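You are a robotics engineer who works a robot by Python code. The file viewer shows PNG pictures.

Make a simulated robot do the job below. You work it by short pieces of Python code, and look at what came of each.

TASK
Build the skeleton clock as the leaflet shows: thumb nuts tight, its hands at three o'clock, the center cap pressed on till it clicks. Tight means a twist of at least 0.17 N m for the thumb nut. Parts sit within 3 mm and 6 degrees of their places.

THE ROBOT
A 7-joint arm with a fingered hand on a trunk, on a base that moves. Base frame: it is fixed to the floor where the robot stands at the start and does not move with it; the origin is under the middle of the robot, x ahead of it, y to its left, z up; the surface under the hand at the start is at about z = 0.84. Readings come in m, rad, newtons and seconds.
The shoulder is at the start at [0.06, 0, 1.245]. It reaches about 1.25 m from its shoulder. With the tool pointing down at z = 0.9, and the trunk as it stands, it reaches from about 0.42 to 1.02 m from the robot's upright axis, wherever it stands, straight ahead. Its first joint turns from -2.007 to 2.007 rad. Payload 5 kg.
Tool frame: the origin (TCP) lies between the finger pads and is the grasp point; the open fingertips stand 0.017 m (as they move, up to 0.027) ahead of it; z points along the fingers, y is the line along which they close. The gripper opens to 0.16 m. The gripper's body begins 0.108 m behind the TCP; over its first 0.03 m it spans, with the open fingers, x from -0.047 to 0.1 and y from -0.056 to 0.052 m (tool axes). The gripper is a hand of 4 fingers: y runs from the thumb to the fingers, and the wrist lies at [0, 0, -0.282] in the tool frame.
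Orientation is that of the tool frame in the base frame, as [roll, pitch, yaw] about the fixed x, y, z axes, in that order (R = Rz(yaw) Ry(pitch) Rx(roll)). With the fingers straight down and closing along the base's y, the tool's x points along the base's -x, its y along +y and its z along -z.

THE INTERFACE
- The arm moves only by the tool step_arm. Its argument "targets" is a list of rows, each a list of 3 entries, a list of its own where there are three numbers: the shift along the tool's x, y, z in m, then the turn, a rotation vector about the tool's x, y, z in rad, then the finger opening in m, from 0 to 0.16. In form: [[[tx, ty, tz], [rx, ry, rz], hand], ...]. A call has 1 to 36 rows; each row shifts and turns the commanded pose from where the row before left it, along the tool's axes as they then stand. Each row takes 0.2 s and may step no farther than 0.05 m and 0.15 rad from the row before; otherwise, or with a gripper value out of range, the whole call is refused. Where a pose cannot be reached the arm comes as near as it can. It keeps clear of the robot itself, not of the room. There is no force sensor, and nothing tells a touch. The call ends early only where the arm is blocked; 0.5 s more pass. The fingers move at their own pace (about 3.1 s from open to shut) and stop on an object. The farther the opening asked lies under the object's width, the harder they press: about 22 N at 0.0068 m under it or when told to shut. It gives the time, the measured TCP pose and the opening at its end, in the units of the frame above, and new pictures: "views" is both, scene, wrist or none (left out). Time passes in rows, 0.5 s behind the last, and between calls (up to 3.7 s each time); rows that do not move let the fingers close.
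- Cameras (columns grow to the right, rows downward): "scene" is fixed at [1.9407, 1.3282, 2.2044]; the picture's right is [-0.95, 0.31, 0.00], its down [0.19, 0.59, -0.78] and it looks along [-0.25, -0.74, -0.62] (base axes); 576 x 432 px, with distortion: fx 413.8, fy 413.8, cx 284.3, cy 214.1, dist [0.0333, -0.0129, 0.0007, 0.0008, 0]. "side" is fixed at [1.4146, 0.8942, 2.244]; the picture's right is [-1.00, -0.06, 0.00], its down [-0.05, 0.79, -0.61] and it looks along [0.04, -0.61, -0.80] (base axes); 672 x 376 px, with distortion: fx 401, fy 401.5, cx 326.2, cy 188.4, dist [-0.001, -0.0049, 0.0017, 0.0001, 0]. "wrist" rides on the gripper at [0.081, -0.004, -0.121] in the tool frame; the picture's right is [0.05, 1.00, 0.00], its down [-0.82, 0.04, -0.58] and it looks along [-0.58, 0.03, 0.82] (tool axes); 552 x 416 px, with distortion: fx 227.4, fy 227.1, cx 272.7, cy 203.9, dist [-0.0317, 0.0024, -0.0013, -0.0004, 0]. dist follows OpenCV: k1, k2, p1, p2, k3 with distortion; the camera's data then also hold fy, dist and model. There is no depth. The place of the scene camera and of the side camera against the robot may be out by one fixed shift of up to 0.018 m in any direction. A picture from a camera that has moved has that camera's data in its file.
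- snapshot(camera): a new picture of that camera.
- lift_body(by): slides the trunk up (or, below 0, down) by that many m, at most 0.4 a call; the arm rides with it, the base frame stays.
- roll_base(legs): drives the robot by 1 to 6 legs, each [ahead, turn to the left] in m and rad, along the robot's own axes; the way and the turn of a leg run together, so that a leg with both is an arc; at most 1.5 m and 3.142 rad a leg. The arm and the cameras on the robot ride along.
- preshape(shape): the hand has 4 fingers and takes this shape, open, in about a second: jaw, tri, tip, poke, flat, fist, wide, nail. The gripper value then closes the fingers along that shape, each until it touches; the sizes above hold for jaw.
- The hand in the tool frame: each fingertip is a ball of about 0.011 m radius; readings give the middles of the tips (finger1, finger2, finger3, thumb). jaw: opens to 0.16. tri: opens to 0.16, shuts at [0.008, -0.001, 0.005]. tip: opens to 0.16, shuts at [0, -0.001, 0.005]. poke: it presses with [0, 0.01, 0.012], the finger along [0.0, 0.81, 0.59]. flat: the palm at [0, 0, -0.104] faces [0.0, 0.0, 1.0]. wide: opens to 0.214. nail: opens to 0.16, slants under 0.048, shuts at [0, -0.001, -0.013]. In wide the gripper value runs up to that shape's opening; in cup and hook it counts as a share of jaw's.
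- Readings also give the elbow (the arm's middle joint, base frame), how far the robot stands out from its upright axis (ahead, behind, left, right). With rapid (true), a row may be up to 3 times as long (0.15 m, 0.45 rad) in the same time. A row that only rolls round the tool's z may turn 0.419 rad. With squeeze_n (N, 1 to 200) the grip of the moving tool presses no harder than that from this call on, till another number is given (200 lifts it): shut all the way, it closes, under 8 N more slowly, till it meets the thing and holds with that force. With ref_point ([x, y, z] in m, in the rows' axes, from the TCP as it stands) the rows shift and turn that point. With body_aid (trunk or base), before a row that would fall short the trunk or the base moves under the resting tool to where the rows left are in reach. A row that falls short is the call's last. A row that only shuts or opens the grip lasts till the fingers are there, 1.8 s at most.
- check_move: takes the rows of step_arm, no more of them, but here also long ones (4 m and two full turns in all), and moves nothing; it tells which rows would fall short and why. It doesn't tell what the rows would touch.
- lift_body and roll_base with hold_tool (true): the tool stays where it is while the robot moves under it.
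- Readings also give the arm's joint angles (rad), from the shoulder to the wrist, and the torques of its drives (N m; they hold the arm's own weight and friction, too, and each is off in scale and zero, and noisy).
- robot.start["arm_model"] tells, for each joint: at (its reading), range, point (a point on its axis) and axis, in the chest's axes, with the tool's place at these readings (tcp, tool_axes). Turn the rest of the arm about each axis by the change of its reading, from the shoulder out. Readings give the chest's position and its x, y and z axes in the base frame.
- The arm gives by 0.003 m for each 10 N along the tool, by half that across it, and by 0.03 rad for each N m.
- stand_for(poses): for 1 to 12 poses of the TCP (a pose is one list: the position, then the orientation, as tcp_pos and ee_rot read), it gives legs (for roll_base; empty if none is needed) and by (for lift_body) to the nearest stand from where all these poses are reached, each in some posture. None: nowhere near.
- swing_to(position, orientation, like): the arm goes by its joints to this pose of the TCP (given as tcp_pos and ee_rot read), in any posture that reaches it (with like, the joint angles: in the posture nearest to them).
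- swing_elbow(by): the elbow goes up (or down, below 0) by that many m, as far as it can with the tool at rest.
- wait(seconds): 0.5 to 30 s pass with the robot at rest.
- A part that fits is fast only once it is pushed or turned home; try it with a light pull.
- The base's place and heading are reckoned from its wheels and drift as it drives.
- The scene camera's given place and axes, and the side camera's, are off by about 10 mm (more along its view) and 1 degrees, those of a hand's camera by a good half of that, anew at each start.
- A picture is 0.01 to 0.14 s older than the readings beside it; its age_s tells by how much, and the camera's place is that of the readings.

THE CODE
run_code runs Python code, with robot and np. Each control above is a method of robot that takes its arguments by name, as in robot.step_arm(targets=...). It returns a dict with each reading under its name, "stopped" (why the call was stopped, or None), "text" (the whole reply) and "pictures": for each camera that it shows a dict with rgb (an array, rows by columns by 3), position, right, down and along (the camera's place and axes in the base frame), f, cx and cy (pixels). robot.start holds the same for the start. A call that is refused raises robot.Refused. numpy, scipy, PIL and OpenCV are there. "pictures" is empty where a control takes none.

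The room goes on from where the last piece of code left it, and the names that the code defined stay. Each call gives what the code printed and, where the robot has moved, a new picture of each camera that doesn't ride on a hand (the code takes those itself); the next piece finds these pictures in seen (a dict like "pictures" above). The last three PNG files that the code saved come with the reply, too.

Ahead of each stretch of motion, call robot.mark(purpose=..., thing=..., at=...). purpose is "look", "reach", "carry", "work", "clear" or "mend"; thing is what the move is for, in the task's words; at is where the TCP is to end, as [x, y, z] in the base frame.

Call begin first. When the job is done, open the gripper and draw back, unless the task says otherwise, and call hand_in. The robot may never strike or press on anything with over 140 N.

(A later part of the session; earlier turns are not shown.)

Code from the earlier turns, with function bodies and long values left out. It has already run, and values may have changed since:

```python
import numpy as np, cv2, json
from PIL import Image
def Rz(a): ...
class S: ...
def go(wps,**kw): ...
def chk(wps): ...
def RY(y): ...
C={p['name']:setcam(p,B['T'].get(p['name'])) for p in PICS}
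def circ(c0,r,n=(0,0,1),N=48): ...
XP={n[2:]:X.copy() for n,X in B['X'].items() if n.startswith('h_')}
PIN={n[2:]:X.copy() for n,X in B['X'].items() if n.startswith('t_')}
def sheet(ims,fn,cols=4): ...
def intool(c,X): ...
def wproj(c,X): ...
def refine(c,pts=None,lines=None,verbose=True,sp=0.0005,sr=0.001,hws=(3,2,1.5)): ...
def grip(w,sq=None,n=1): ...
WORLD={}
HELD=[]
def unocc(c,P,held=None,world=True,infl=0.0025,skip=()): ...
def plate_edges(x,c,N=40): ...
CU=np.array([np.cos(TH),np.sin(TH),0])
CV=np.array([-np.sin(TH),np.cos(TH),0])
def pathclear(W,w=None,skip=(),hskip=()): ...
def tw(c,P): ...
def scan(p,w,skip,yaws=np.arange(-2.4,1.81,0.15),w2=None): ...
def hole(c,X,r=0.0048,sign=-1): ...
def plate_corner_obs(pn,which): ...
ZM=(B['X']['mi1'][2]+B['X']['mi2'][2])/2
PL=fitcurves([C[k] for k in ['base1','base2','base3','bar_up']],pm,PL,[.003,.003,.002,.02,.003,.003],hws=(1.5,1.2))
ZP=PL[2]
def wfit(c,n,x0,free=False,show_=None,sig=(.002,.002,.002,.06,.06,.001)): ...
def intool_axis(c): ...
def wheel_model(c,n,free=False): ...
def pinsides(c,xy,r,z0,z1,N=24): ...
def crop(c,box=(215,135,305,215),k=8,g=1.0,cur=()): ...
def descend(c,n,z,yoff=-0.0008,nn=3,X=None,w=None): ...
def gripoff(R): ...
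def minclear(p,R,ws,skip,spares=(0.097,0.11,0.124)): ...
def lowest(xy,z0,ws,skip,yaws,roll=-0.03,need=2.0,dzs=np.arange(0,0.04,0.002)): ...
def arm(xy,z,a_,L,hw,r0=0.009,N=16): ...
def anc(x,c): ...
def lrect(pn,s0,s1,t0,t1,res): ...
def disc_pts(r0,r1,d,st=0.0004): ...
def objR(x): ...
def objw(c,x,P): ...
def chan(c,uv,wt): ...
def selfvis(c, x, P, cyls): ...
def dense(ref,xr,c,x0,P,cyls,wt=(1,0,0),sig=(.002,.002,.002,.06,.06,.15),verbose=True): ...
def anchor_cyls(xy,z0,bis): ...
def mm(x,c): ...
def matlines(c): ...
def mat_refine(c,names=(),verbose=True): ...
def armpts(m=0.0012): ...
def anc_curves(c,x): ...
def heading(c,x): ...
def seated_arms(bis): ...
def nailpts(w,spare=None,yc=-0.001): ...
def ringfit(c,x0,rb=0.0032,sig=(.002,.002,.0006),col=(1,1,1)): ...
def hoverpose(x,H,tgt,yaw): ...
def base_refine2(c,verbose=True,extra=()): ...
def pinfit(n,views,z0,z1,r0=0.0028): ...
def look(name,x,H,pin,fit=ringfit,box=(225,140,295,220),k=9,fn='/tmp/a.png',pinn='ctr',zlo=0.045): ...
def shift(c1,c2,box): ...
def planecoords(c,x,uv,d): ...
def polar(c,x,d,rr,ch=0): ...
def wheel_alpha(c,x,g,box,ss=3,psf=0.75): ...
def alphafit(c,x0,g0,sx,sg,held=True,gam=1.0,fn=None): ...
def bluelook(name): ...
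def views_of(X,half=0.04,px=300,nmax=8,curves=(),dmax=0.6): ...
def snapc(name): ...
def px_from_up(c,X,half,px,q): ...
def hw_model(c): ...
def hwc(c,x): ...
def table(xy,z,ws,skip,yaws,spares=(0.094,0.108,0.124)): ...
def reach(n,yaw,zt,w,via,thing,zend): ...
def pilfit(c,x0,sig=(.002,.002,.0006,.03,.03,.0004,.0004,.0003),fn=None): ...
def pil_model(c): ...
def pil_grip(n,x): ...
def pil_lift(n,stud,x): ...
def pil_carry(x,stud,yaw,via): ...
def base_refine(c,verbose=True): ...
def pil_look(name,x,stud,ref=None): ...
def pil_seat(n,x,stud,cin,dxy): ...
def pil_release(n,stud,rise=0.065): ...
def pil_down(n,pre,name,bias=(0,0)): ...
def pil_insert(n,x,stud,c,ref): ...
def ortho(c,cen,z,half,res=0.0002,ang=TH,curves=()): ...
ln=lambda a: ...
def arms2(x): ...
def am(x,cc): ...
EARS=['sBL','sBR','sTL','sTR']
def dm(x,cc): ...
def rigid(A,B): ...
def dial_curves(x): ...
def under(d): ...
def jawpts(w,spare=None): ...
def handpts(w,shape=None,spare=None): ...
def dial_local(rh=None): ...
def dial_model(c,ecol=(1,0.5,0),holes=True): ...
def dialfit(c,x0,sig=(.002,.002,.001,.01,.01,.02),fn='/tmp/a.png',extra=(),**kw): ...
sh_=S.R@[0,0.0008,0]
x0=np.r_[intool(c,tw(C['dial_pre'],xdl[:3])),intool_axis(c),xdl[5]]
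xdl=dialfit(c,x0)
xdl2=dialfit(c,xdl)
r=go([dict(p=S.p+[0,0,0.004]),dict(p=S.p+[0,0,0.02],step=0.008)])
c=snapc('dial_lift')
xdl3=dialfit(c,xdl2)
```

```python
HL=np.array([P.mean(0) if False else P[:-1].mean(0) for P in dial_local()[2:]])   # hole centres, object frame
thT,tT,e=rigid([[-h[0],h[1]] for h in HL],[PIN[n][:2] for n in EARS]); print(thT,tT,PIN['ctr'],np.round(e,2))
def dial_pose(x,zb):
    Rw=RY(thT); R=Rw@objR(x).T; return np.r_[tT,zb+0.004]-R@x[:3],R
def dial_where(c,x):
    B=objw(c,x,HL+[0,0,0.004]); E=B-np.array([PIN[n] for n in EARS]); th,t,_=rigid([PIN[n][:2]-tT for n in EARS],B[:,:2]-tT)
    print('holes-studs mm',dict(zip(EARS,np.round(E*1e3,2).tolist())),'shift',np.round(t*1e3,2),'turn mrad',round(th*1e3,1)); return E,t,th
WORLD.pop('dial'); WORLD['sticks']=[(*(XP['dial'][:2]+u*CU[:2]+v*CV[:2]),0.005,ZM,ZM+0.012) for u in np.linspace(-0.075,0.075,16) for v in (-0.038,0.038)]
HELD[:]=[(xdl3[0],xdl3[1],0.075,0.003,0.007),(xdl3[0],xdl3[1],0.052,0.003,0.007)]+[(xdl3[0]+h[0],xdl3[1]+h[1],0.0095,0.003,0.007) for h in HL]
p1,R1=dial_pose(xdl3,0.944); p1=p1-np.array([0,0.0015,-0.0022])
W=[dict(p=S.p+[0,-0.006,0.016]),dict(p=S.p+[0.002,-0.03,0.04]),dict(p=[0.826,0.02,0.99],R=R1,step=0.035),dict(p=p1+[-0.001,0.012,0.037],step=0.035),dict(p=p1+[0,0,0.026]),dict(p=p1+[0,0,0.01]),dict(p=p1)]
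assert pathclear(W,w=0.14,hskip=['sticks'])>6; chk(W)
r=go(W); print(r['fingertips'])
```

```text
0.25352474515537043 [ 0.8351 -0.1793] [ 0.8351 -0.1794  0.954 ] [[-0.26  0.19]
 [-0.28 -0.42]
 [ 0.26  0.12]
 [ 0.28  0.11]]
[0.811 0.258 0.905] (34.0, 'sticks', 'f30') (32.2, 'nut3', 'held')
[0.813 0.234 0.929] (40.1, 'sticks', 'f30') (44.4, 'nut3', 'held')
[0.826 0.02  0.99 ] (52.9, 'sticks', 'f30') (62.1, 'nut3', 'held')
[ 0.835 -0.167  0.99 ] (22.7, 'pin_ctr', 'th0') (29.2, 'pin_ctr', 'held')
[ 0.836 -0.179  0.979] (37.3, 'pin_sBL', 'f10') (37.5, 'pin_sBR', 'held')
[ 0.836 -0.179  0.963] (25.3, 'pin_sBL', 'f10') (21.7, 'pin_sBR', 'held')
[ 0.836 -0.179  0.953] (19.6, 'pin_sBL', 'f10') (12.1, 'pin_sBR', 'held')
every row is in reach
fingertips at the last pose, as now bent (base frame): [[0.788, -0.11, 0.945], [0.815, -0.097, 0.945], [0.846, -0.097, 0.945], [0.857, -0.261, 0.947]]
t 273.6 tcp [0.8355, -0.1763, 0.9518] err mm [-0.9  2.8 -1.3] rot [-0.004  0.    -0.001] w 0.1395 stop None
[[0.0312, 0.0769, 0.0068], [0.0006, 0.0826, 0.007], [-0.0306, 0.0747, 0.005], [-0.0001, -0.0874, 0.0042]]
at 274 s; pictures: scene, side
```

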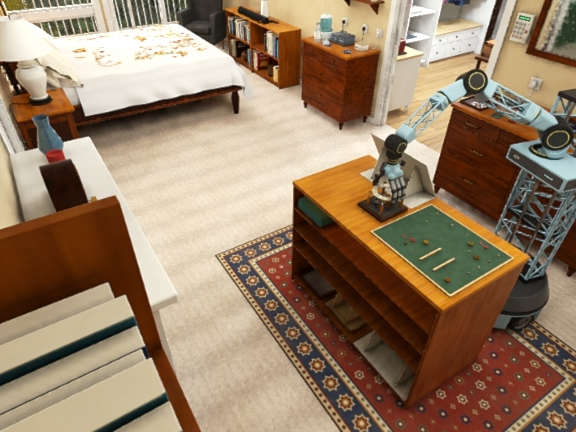

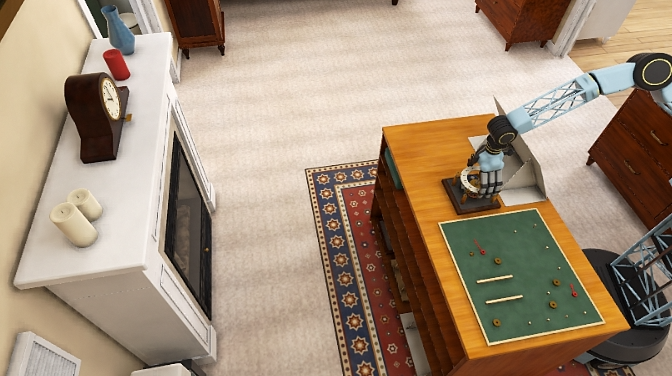

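```python
c=snapc('dial_hover'); xh_=dialfit(c,xdl3,sig=(.001,.001,.001,.005,.005,.005),fn=None,holes=False)
dial_where(c,xh_)
cur=[objw(c,xh_,P) for P in dial_local()[2:]]+[(circ(PIN[n],0.003),(255,0,255)) for n in EARS+['ctr']]+[(P,(255,0,255)) for P in plate_edges(PL,c)]
Image.fromarray(crop(c,(90,20,460,330),4,1.2,cur)).save('/tmp/a.png')
```

```text
fit [ 0.0017 -0.0013  0.003  -0.0038  0.0003 -0.0044] sd [0.     0.     0.0001 0.0012 0.0012 0.005 ] n [110, 34, 0, 0, 0, 0] med px 0.09
holes-studs mm {'sBL': [-1.62, 1.43, 11.29], 'sBR': [-1.93, 0.74, 11.8], 'sTL': [-1.07, 1.06, 11.13], 'sTR': [-1.27, 1.0, 11.5]} shift [-1.48  1.08] turn mrad -2.2
at 274 s; pictures: a.png
```

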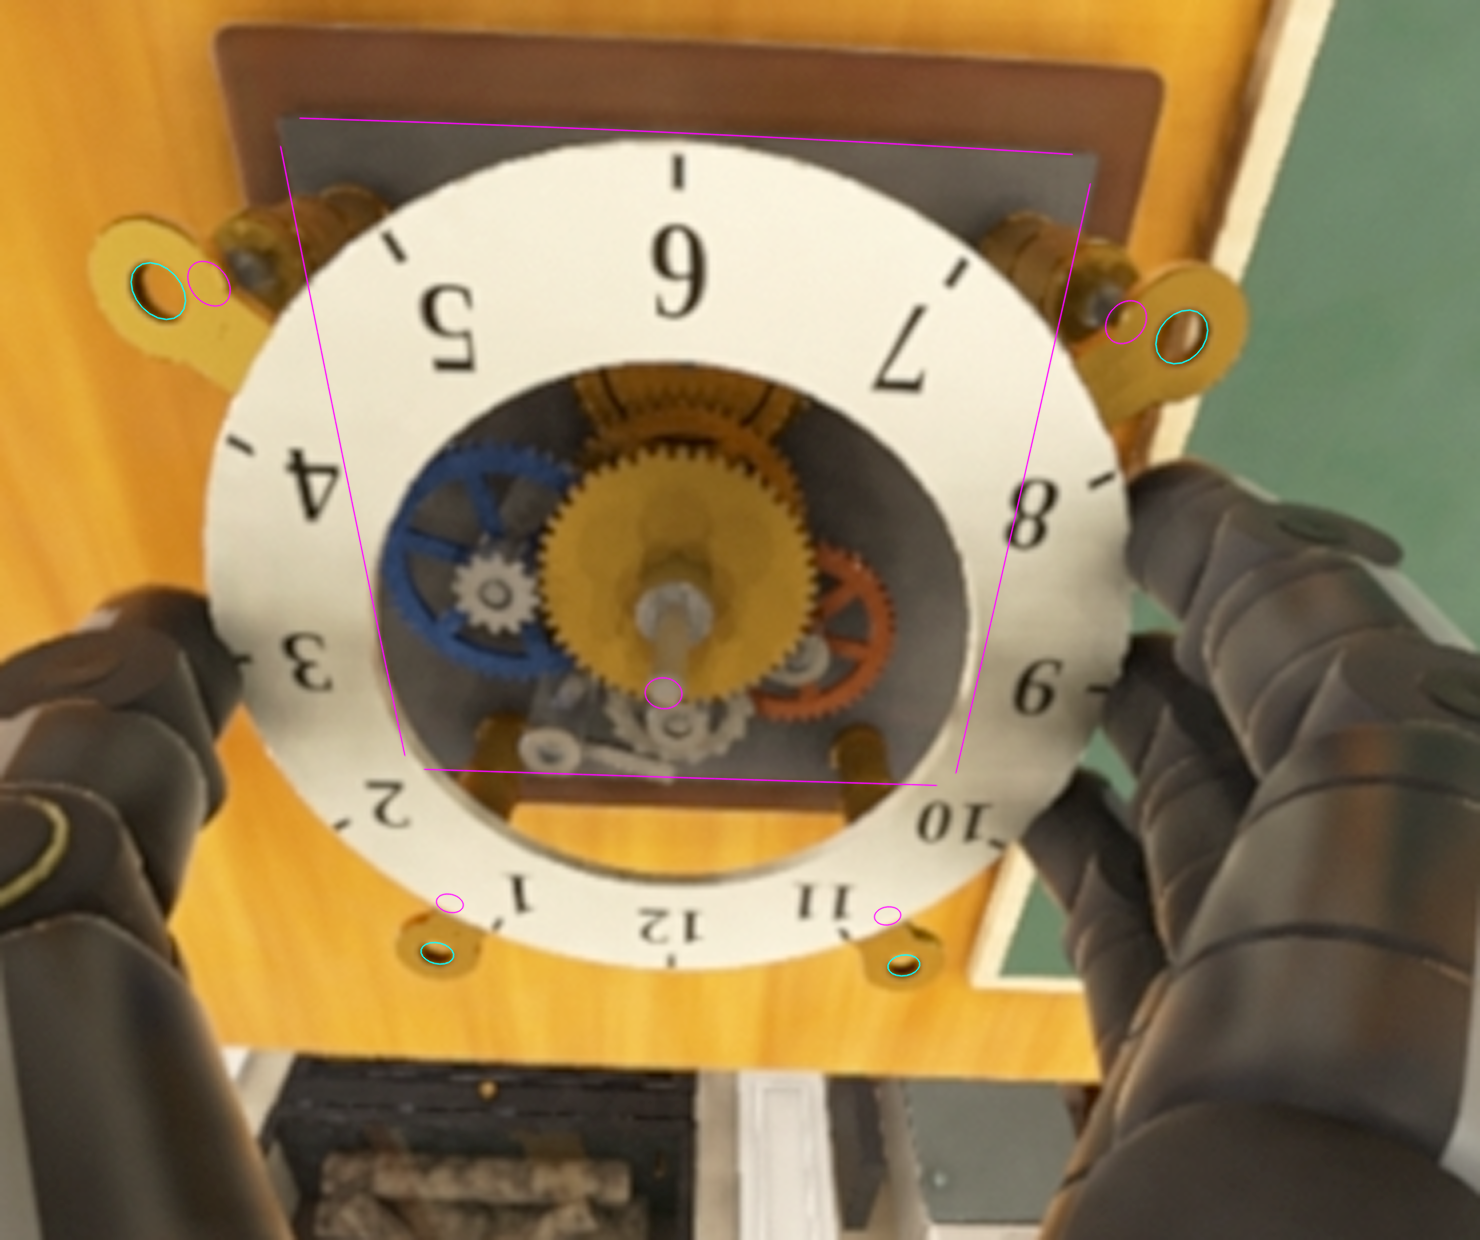

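```python
def ringfree(c,x,P,m=0.003):
    uv=wproj(c,P); ok=np.ones(len(uv),bool)
    for d in (0,0.004):
        u,v=planecoords(c,x,uv,d); rr=np.hypot(u,v); ok&=(rr<0.05-m)|(rr>0.075+m)
        for h in HL: ok&=np.hypot(u-h[0],v-h[1])>0.0095+m; ok&=np.hypot(u-h[0]*0.9,v-h[1]*0.9)>0.007+m
    return ok
def dial_refine(c,x,verbose=True):
    L=[(P,'edge',unocc(c,P,held=[])&ringfree(c,x,P,0.002)) for P in plate_edges(PL,c)]
    for P in pinsides(c,PIN['ctr'][:2],0.003,ZP+0.066,0.951,N=12): L.append((P,'edge',None))
    P=circ(np.r_[PIN['minute'][:2],ZP+0.0508],0.0031,N=24); L.append((P,'ridge',ringfree(c,x,P)))
    P=circ(np.r_[PIN['ctr'][:2],ZP+0.060],0.007,N=32); L.append((P,'edge',np.abs((P-PIN['ctr'])@c['T'][1][:,1])>0.004))
    return refine(c,None,L,verbose=verbose,sp=0.0007)
def dial_look(name,x):
    c=snapc(name); x=dialfit(c,x,sig=(.001,.001,.001,.005,.005,.0001),fn=None,holes=False); c=dial_refine(c,x); E,t,th=dial_where(c,x)
    cur=[objw(c,x,P) for P in dial_local()[2:]]+[(circ(PIN[n],0.003),(255,0,255)) for n in EARS+['ctr']]+[(P,(255,0,255)) for P in plate_edges(PL,c)]
    for n in EARS[:2]: cur+=[(P,(255,0,255)) for P in pinsides(c,PIN[n][:2],0.003,ZP+0.054,0.934)]
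    Image.fromarray(crop(c,(90,20,460,290),4,1.2,cur)).save('/tmp/a.png')
    ims=[]
    for h in HL:
        u=wproj(c,objw(c,x,h))[0]; ims.append(crop(c,(round(u[0])-22,round(u[1])-22,round(u[0])+22,round(u[1])+22),9,1.5))
    sheet(ims,'/tmp/b.png',4); return c,x,E,t,th
c,xh_,E,t,th=dial_look('dial_hover',xdl3)
```

```text
fit [ 0.0017 -0.0013  0.003  -0.0037  0.0003 -0.0044] sd [0.     0.     0.0001 0.0012 0.0012 0.0001] n [110, 34, 0, 0, 0, 0] med px 0.09
refine [ 0.14 -0.33 -1.31] [ 0.2 -1.5  0. ] pts {} lines [2, 14, 2, 29, 11, 12, 25, 20] med 0.84
holes-studs mm {'sBL': [-1.47, 1.09, 9.88], 'sBR': [-1.78, 0.4, 10.41], 'sTL': [-0.92, 0.73, 9.91], 'sTR': [-1.11, 0.67, 10.3]} shift [-1.32  0.74] turn mrad -2.2
at 274 s; pictures: a.png, b.png
```

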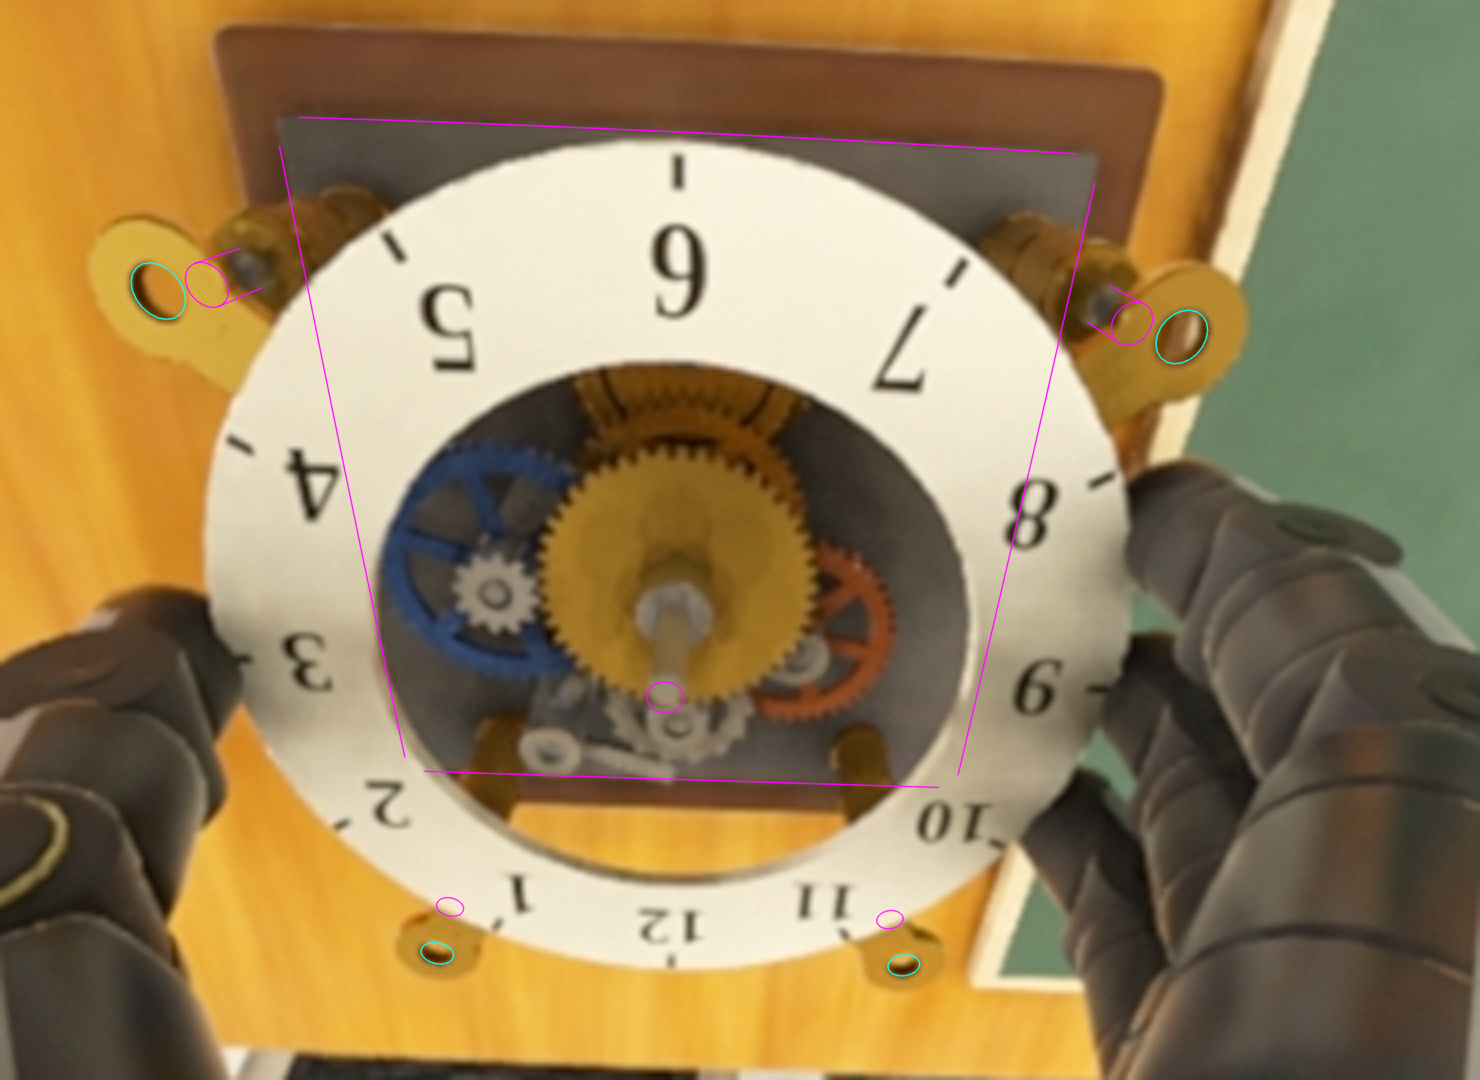

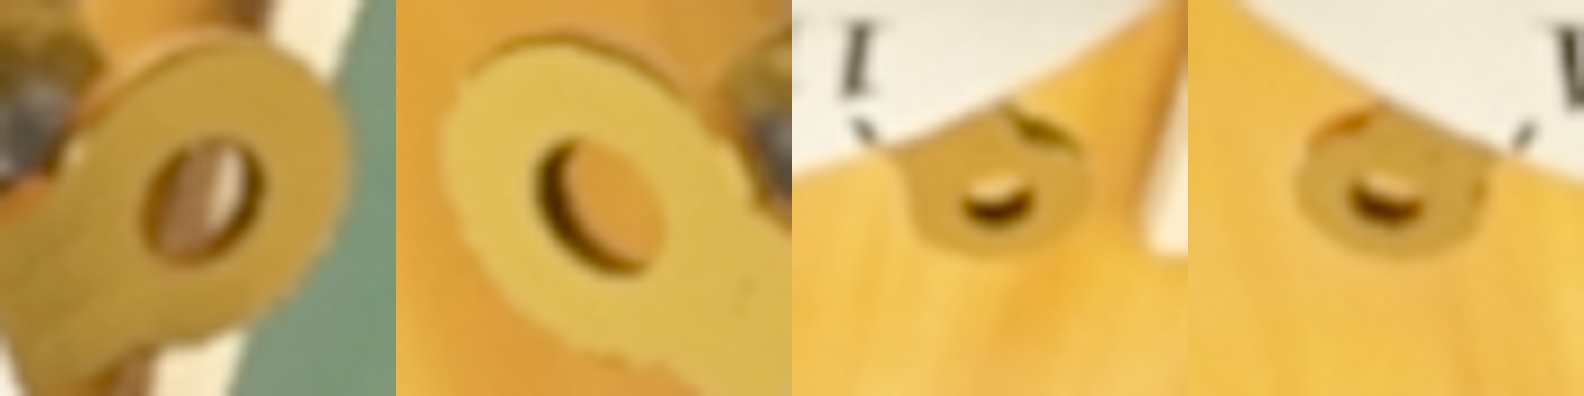

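```python
def dens(P,k=4):
    t=np.linspace(-0.025*len(P),1.025*len(P)-1,len(P)*k); return P[0]+(P[-1]-P[0])*t[:,None]/(len(P)-1)
def dial_refine(c,x,verbose=True):
    L=[]
    for P in plate_edges(PL,c):
        P=dens(P,3); L.append((P,'edge',unocc(c,P,held=[],infl=0.002)&ringfree(c,x,P,0.0035)))
    for P in pinsides(c,PIN['ctr'][:2],0.003,ZP+0.068,0.951,N=8): L.append((P,'edge',None))
    cc=refine(c,None,L,verbose=verbose,sp=0.0008,hws=(2,1.5,1.2))
    if verbose: print([round(float(np.median(((wproj(cc,P)-q)*nr).sum(1))),2) if len(P) else None for P,q,nr in refine.D])
    return cc
c,xh_,E,t,th=dial_look('dial_hover',xdl3)
```

```text
fit [ 0.0017 -0.0013  0.003  -0.0038  0.0002 -0.0044] sd [0.     0.     0.0001 0.0012 0.0012 0.0001] n [110, 34, 0, 0, 0, 0] med px 0.1
refine [ 0.3  -0.33 -0.75] [-0.3  0.5 -0. ] pts {} lines [8, 43, 8, 72, 7, 8] med 0.34
[0.06, -0.05, 0.16, -0.02, -0.02, -0.01]
holes-studs mm {'sBL': [-1.32, 1.09, 10.55], 'sBR': [-1.64, 0.4, 11.09], 'sTL': [-0.77, 0.73, 10.33], 'sTR': [-0.97, 0.67, 10.72]} shift [-1.18  0.74] turn mrad -2.2
at 274 s; pictures: a.png, b.png
```

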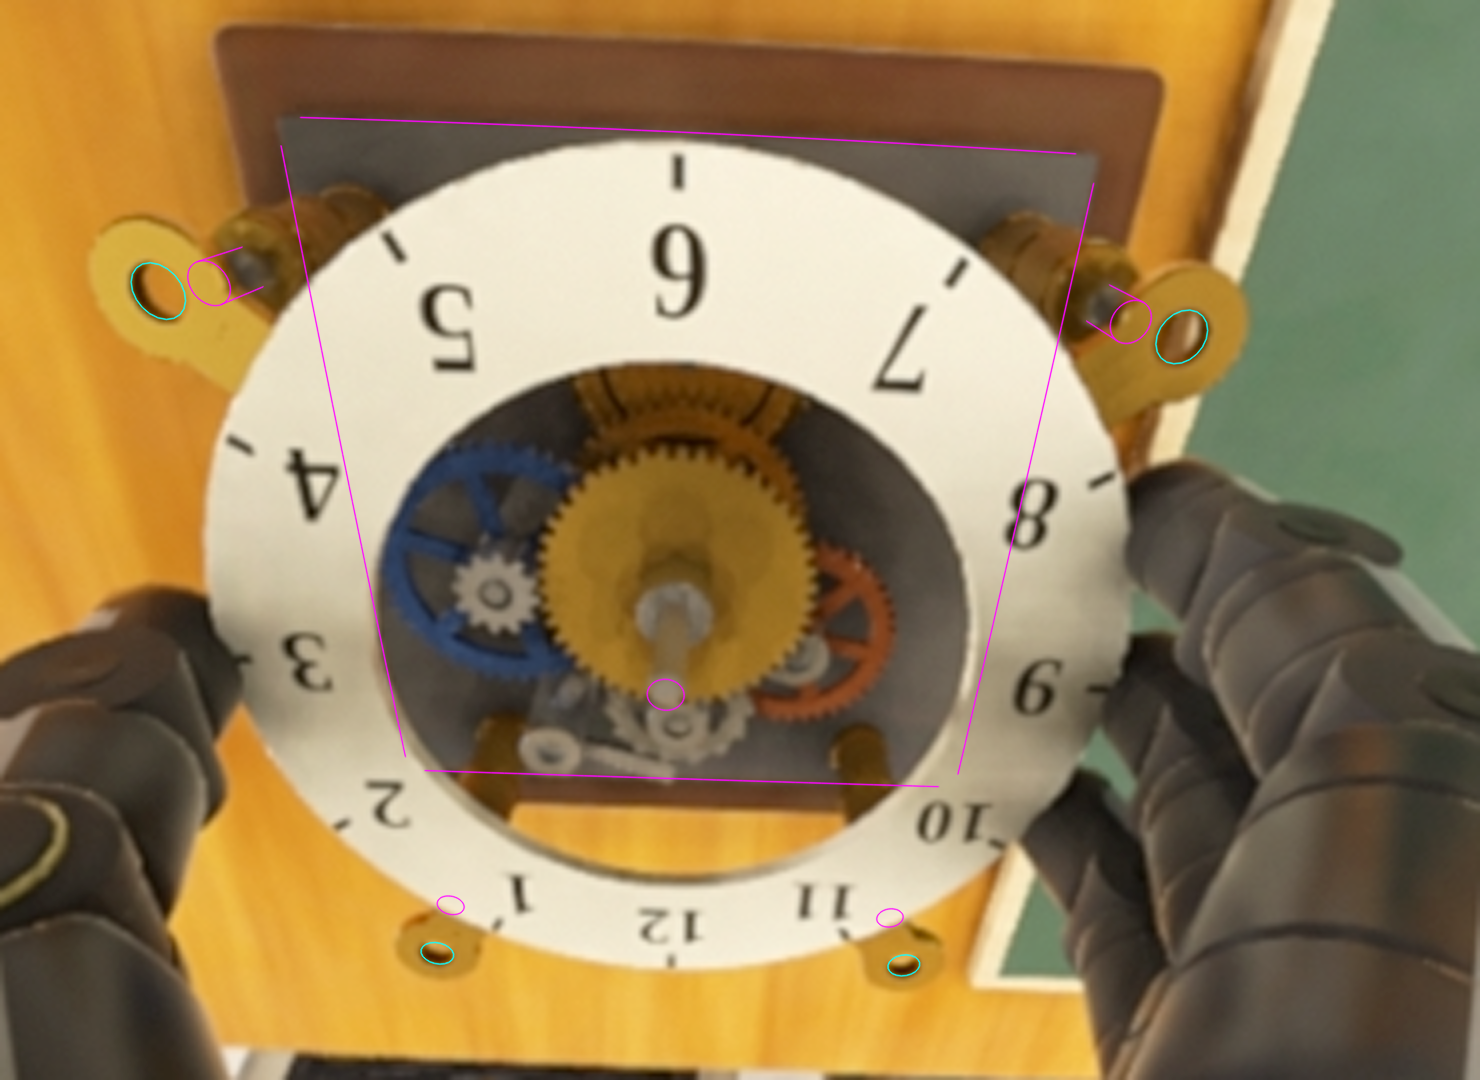

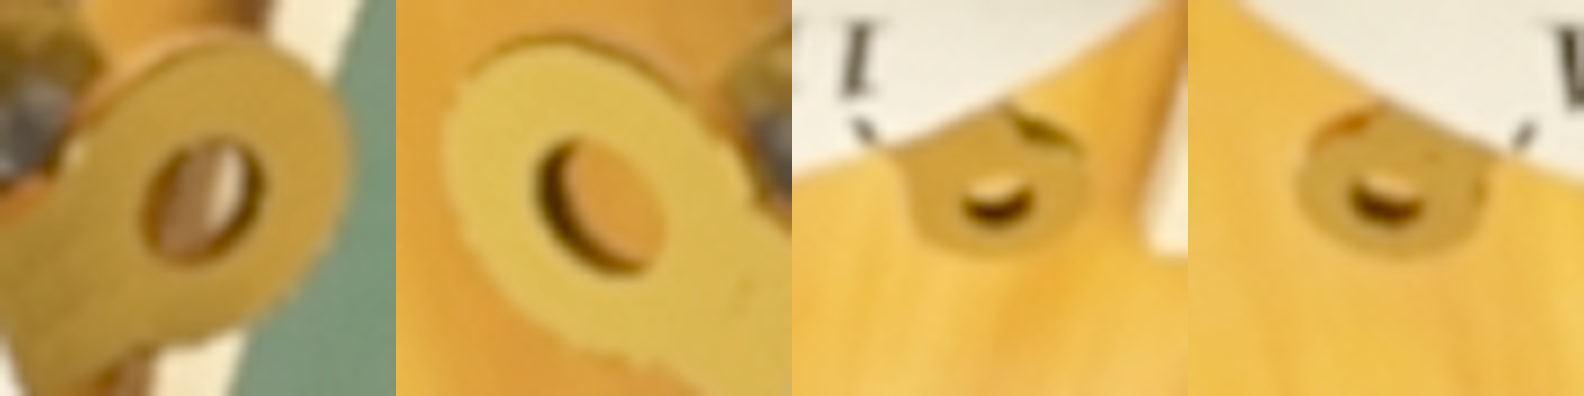

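```python
r=go([dict(p=S.p+[0.0009,-0.0006,-0.008],R=Rz(0.002)@S.R,n=3)])
c,xh_,E,t,th=dial_look('dial_low',xh_)
```

```text
t 274.6 tcp [0.8351, -0.1768, 0.9436] err mm [-2.2  2.9 -1.5] rot [-0.007 -0.001 -0.003] w 0.1395 stop None
fit [ 0.0017 -0.0013  0.003  -0.0035  0.0003 -0.0044] sd [0.     0.     0.0001 0.0012 0.0012 0.0001] n [111, 34, 0, 0, 0, 0] med px 0.08
refine [0.1  0.09 0.07] [ 0.4 -0.1 -0.2] pts {} lines [8, 39, 8, 74, 8, 8] med 0.38
[-0.02, -0.01, -0.06, -0.01, -0.23, 0.11]
holes-studs mm {'sBL': [-0.86, -0.04, 2.84], 'sBR': [-1.22, -0.74, 3.56], 'sTL': [-0.3, -0.46, 2.62], 'sTR': [-0.54, -0.53, 3.15]} shift [-0.74 -0.42] turn mrad -2.6
at 275 s; pictures: scene, side, a.png, b.png
```

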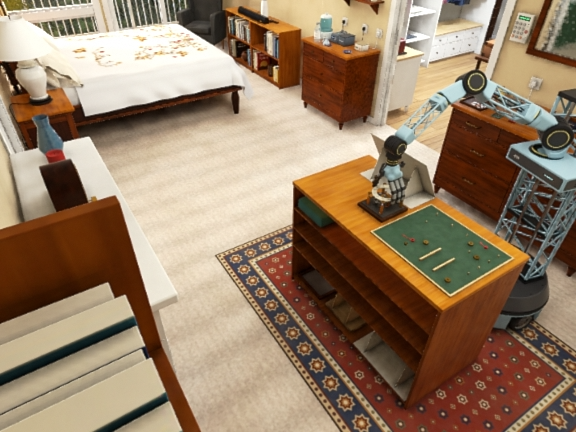

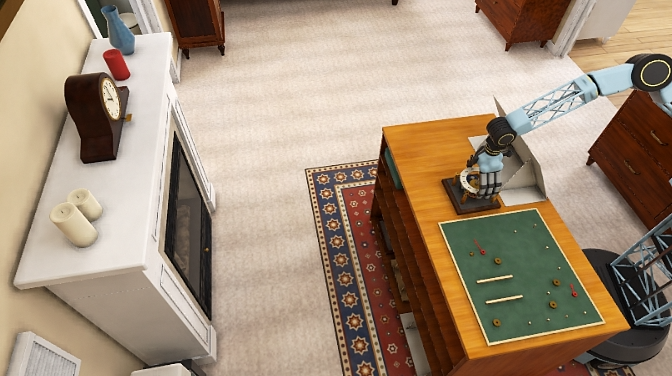

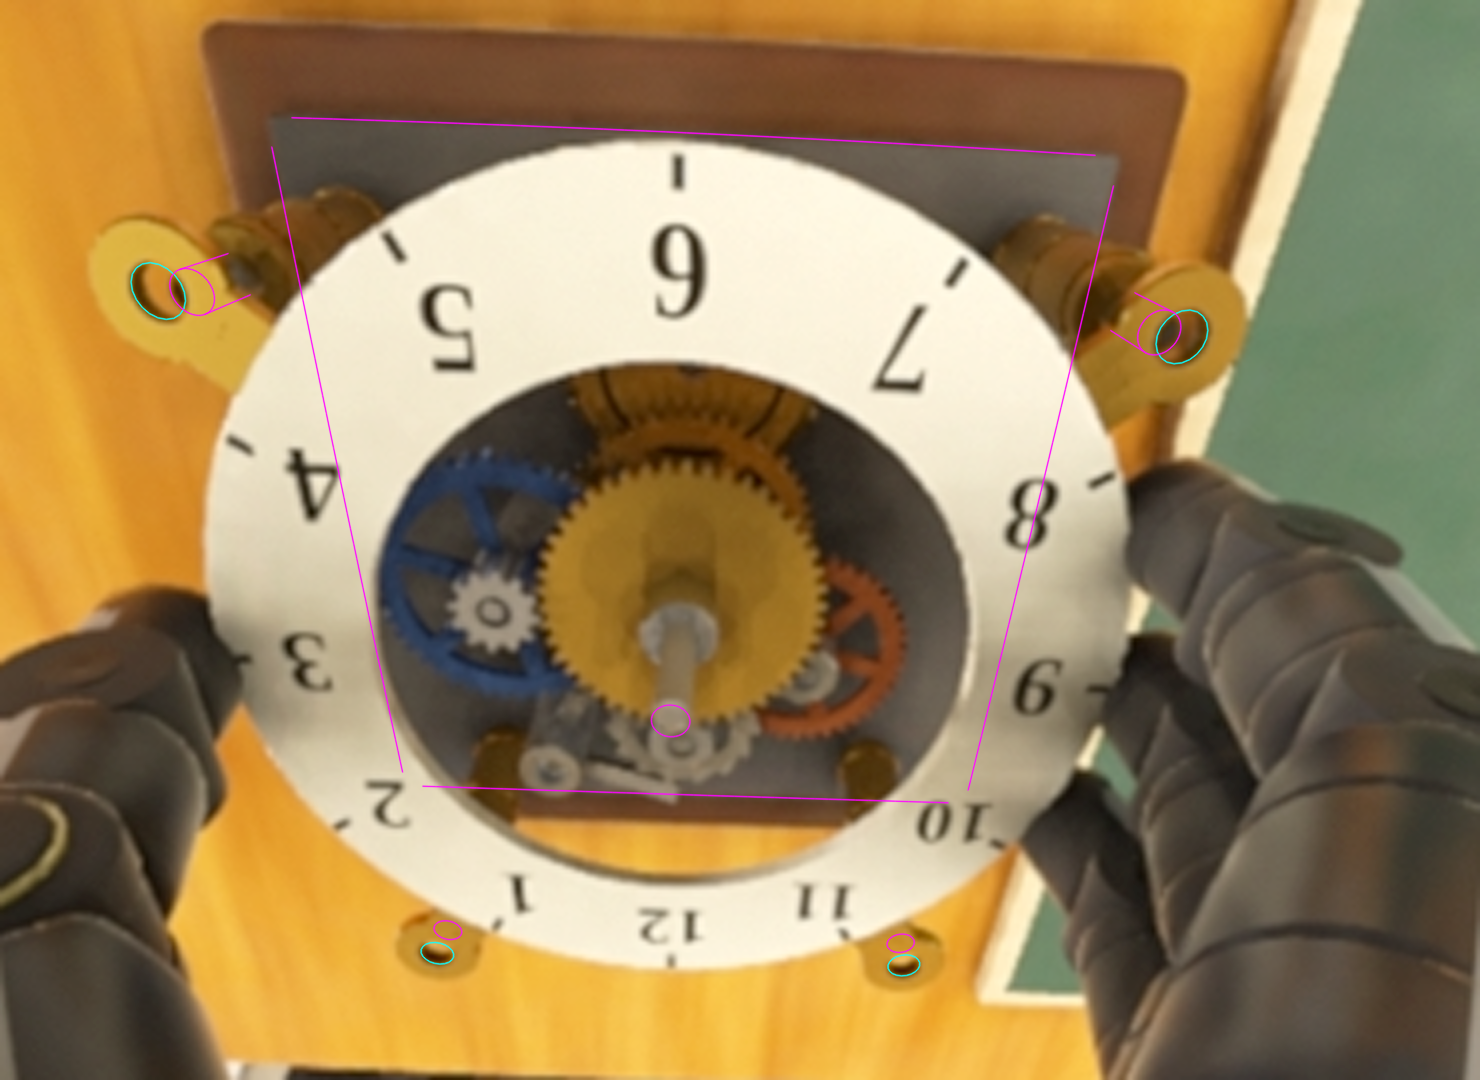

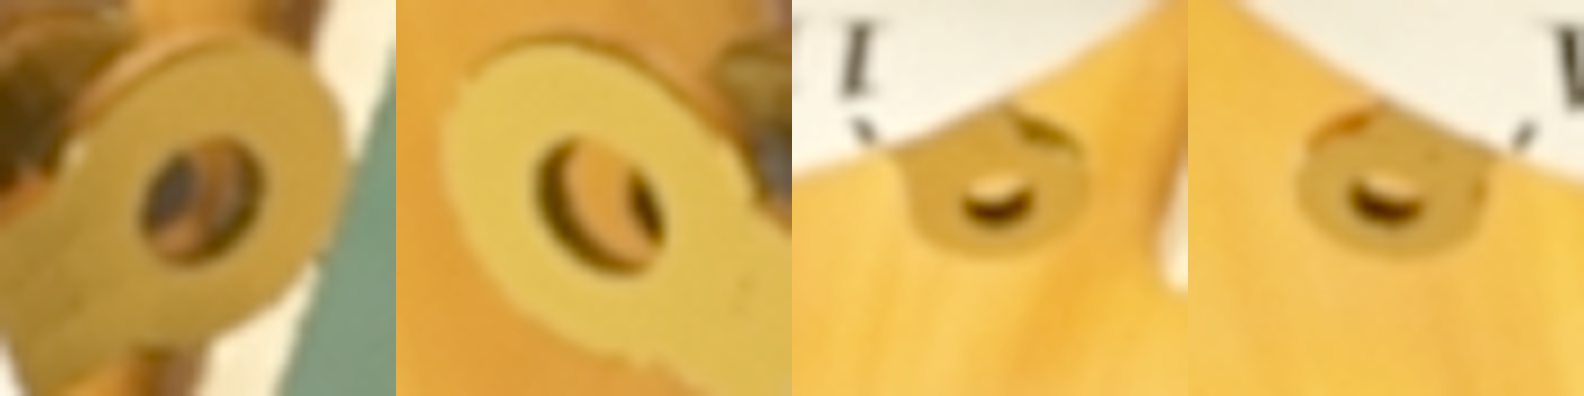

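```python
r=go([dict(p=S.p+[0.0007,0.0003,-0.0012],R=Rz(0.002)@S.R),dict(p=S.p+[0.0007,0.0003,-0.0075],n=5)]); print(r['fingertips'])
c,xh2,E,t,th=dial_look('dial_in',xh_)
```

```text
t 276.2 tcp [0.8363, -0.1773, 0.936] err mm [-1.7  2.1 -1.6] rot [-0.007  0.001 -0.006] w 0.1395 stop None
[[0.0312, 0.0769, 0.0068], [0.0006, 0.0826, 0.007], [-0.0306, 0.0747, 0.005], [-0.0001, -0.0874, 0.0042]]
fit [ 0.0017 -0.0013  0.003  -0.0034  0.0006 -0.0044] sd [0.     0.     0.0001 0.0012 0.0012 0.0001] n [110, 34, 0, 0, 0, 0] med px 0.07
refine [ 0.17  0.1  -0.3 ] [ 0.5 -0.4 -0.1] pts {} lines [8, 36, 8, 77, 7, 7] med 0.33
[-0.04, 0.03, -0.07, -0.02, -0.07, -0.1]
holes-studs mm {'sBL': [-0.33, 0.17, -5.04], 'sBR': [-0.67, -0.53, -4.43], 'sTL': [0.23, -0.23, -5.4], 'sTR': [0.01, -0.29, -4.95]} shift [-0.2 -0.2] turn mrad -2.5
at 276 s; pictures: scene, side, a.png, b.png
```

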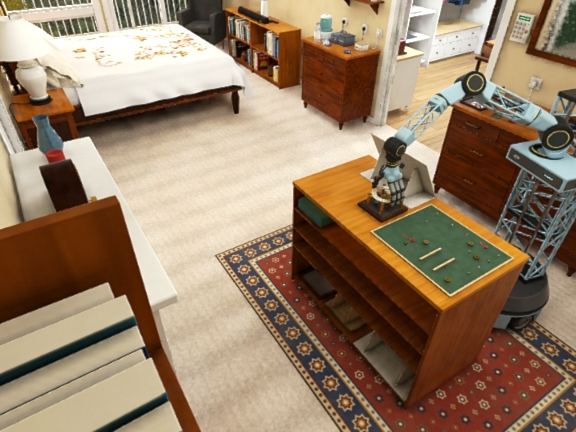

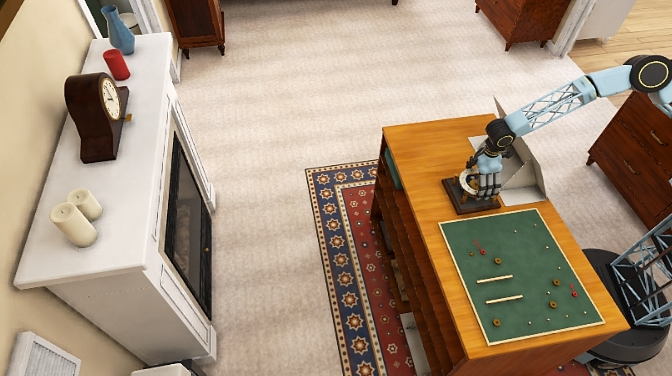

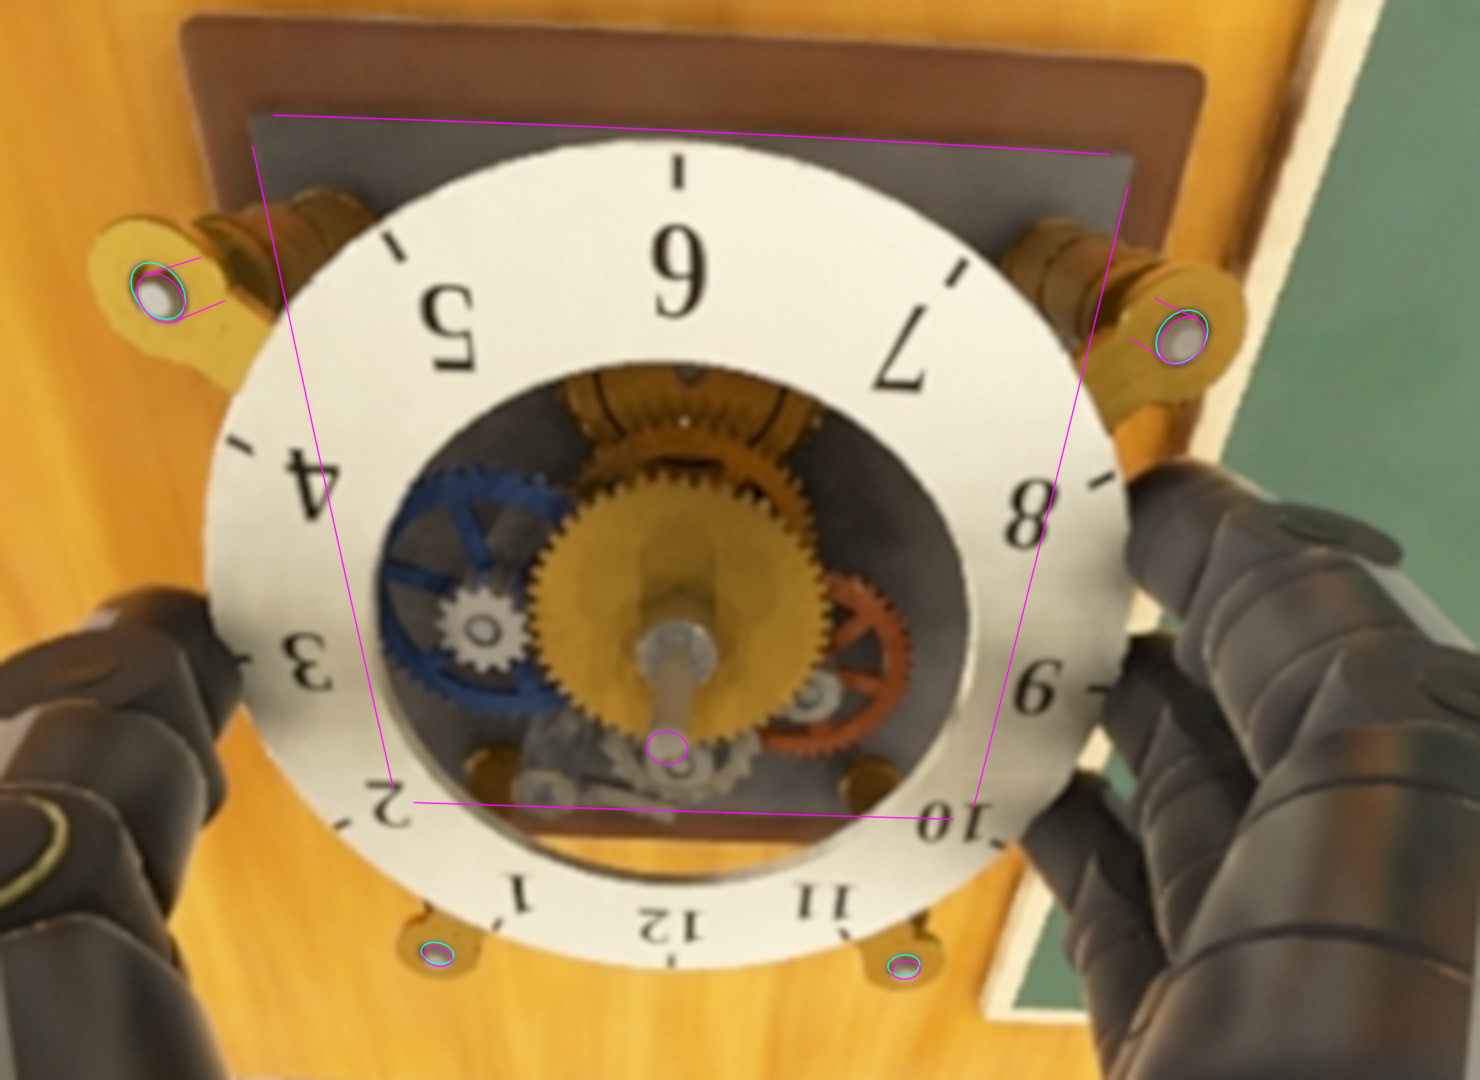

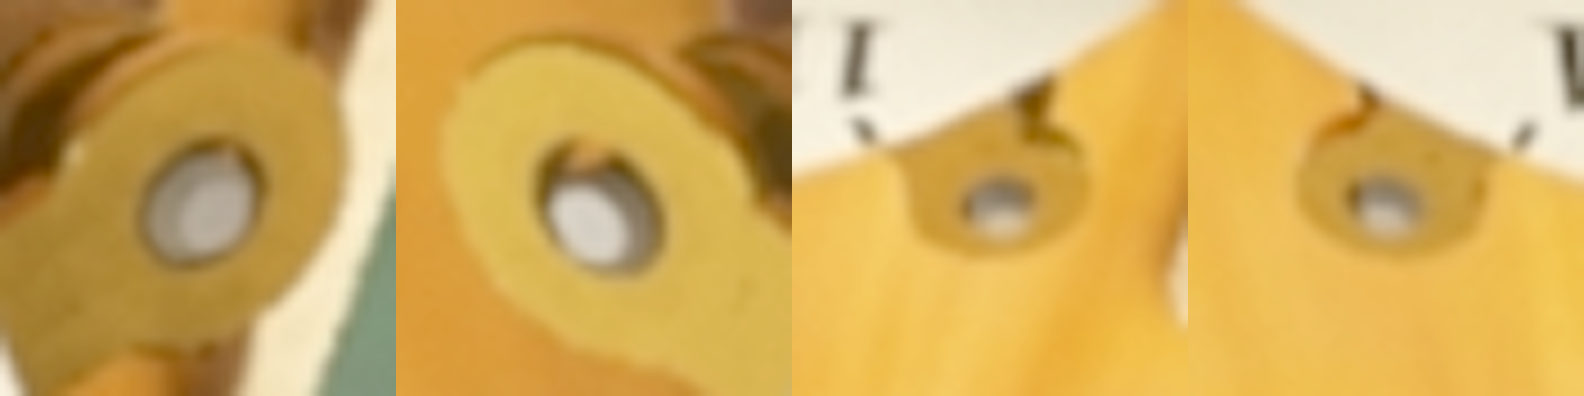

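```python
r=go([dict(p=S.p+[0.0002,0.0002,-0.0102],n=4)]); print(r['fingertips'])
c,xh2,E,t,th=dial_look('dial_seat',xh2); print('dial top above plate',(tw(c,xh2[:3])[2]-ZP)*1e3)
```

```text
t 277.2 tcp [0.8383, -0.1784, 0.926] err mm [ 0.1  0.8 -1.4] rot [-0.005  0.002 -0.004] w 0.1395 stop None
[[0.0312, 0.0769, 0.0068], [0.0006, 0.0826, 0.007], [-0.0306, 0.0747, 0.005], [-0.0001, -0.0874, 0.0042]]
fit [ 0.0018 -0.0012  0.0029 -0.0077  0.0011 -0.0044] sd [0.     0.     0.0001 0.0012 0.0012 0.0001] n [110, 34, 0, 0, 0, 0] med px 0.09
refine [-0.47  0.26 -0.57] [0.1 0.4 0.8] pts {} lines [8, 25, 8, 87, 8, 8] med 0.39
[0.05, 0.01, -0.0, 0.0, -0.19, 0.1]
holes-studs mm {'sBL': [0.78, -0.16, -15.02], 'sBR': [0.65, -0.8, -14.63], 'sTL': [1.31, -0.34, -14.85], 'sTR': [1.24, -0.37, -14.57]} shift [ 0.99 -0.41] turn mrad -0.8
dial top above plate 58.0516168931503
at 277 s; pictures: scene, side, a.png, b.png
```

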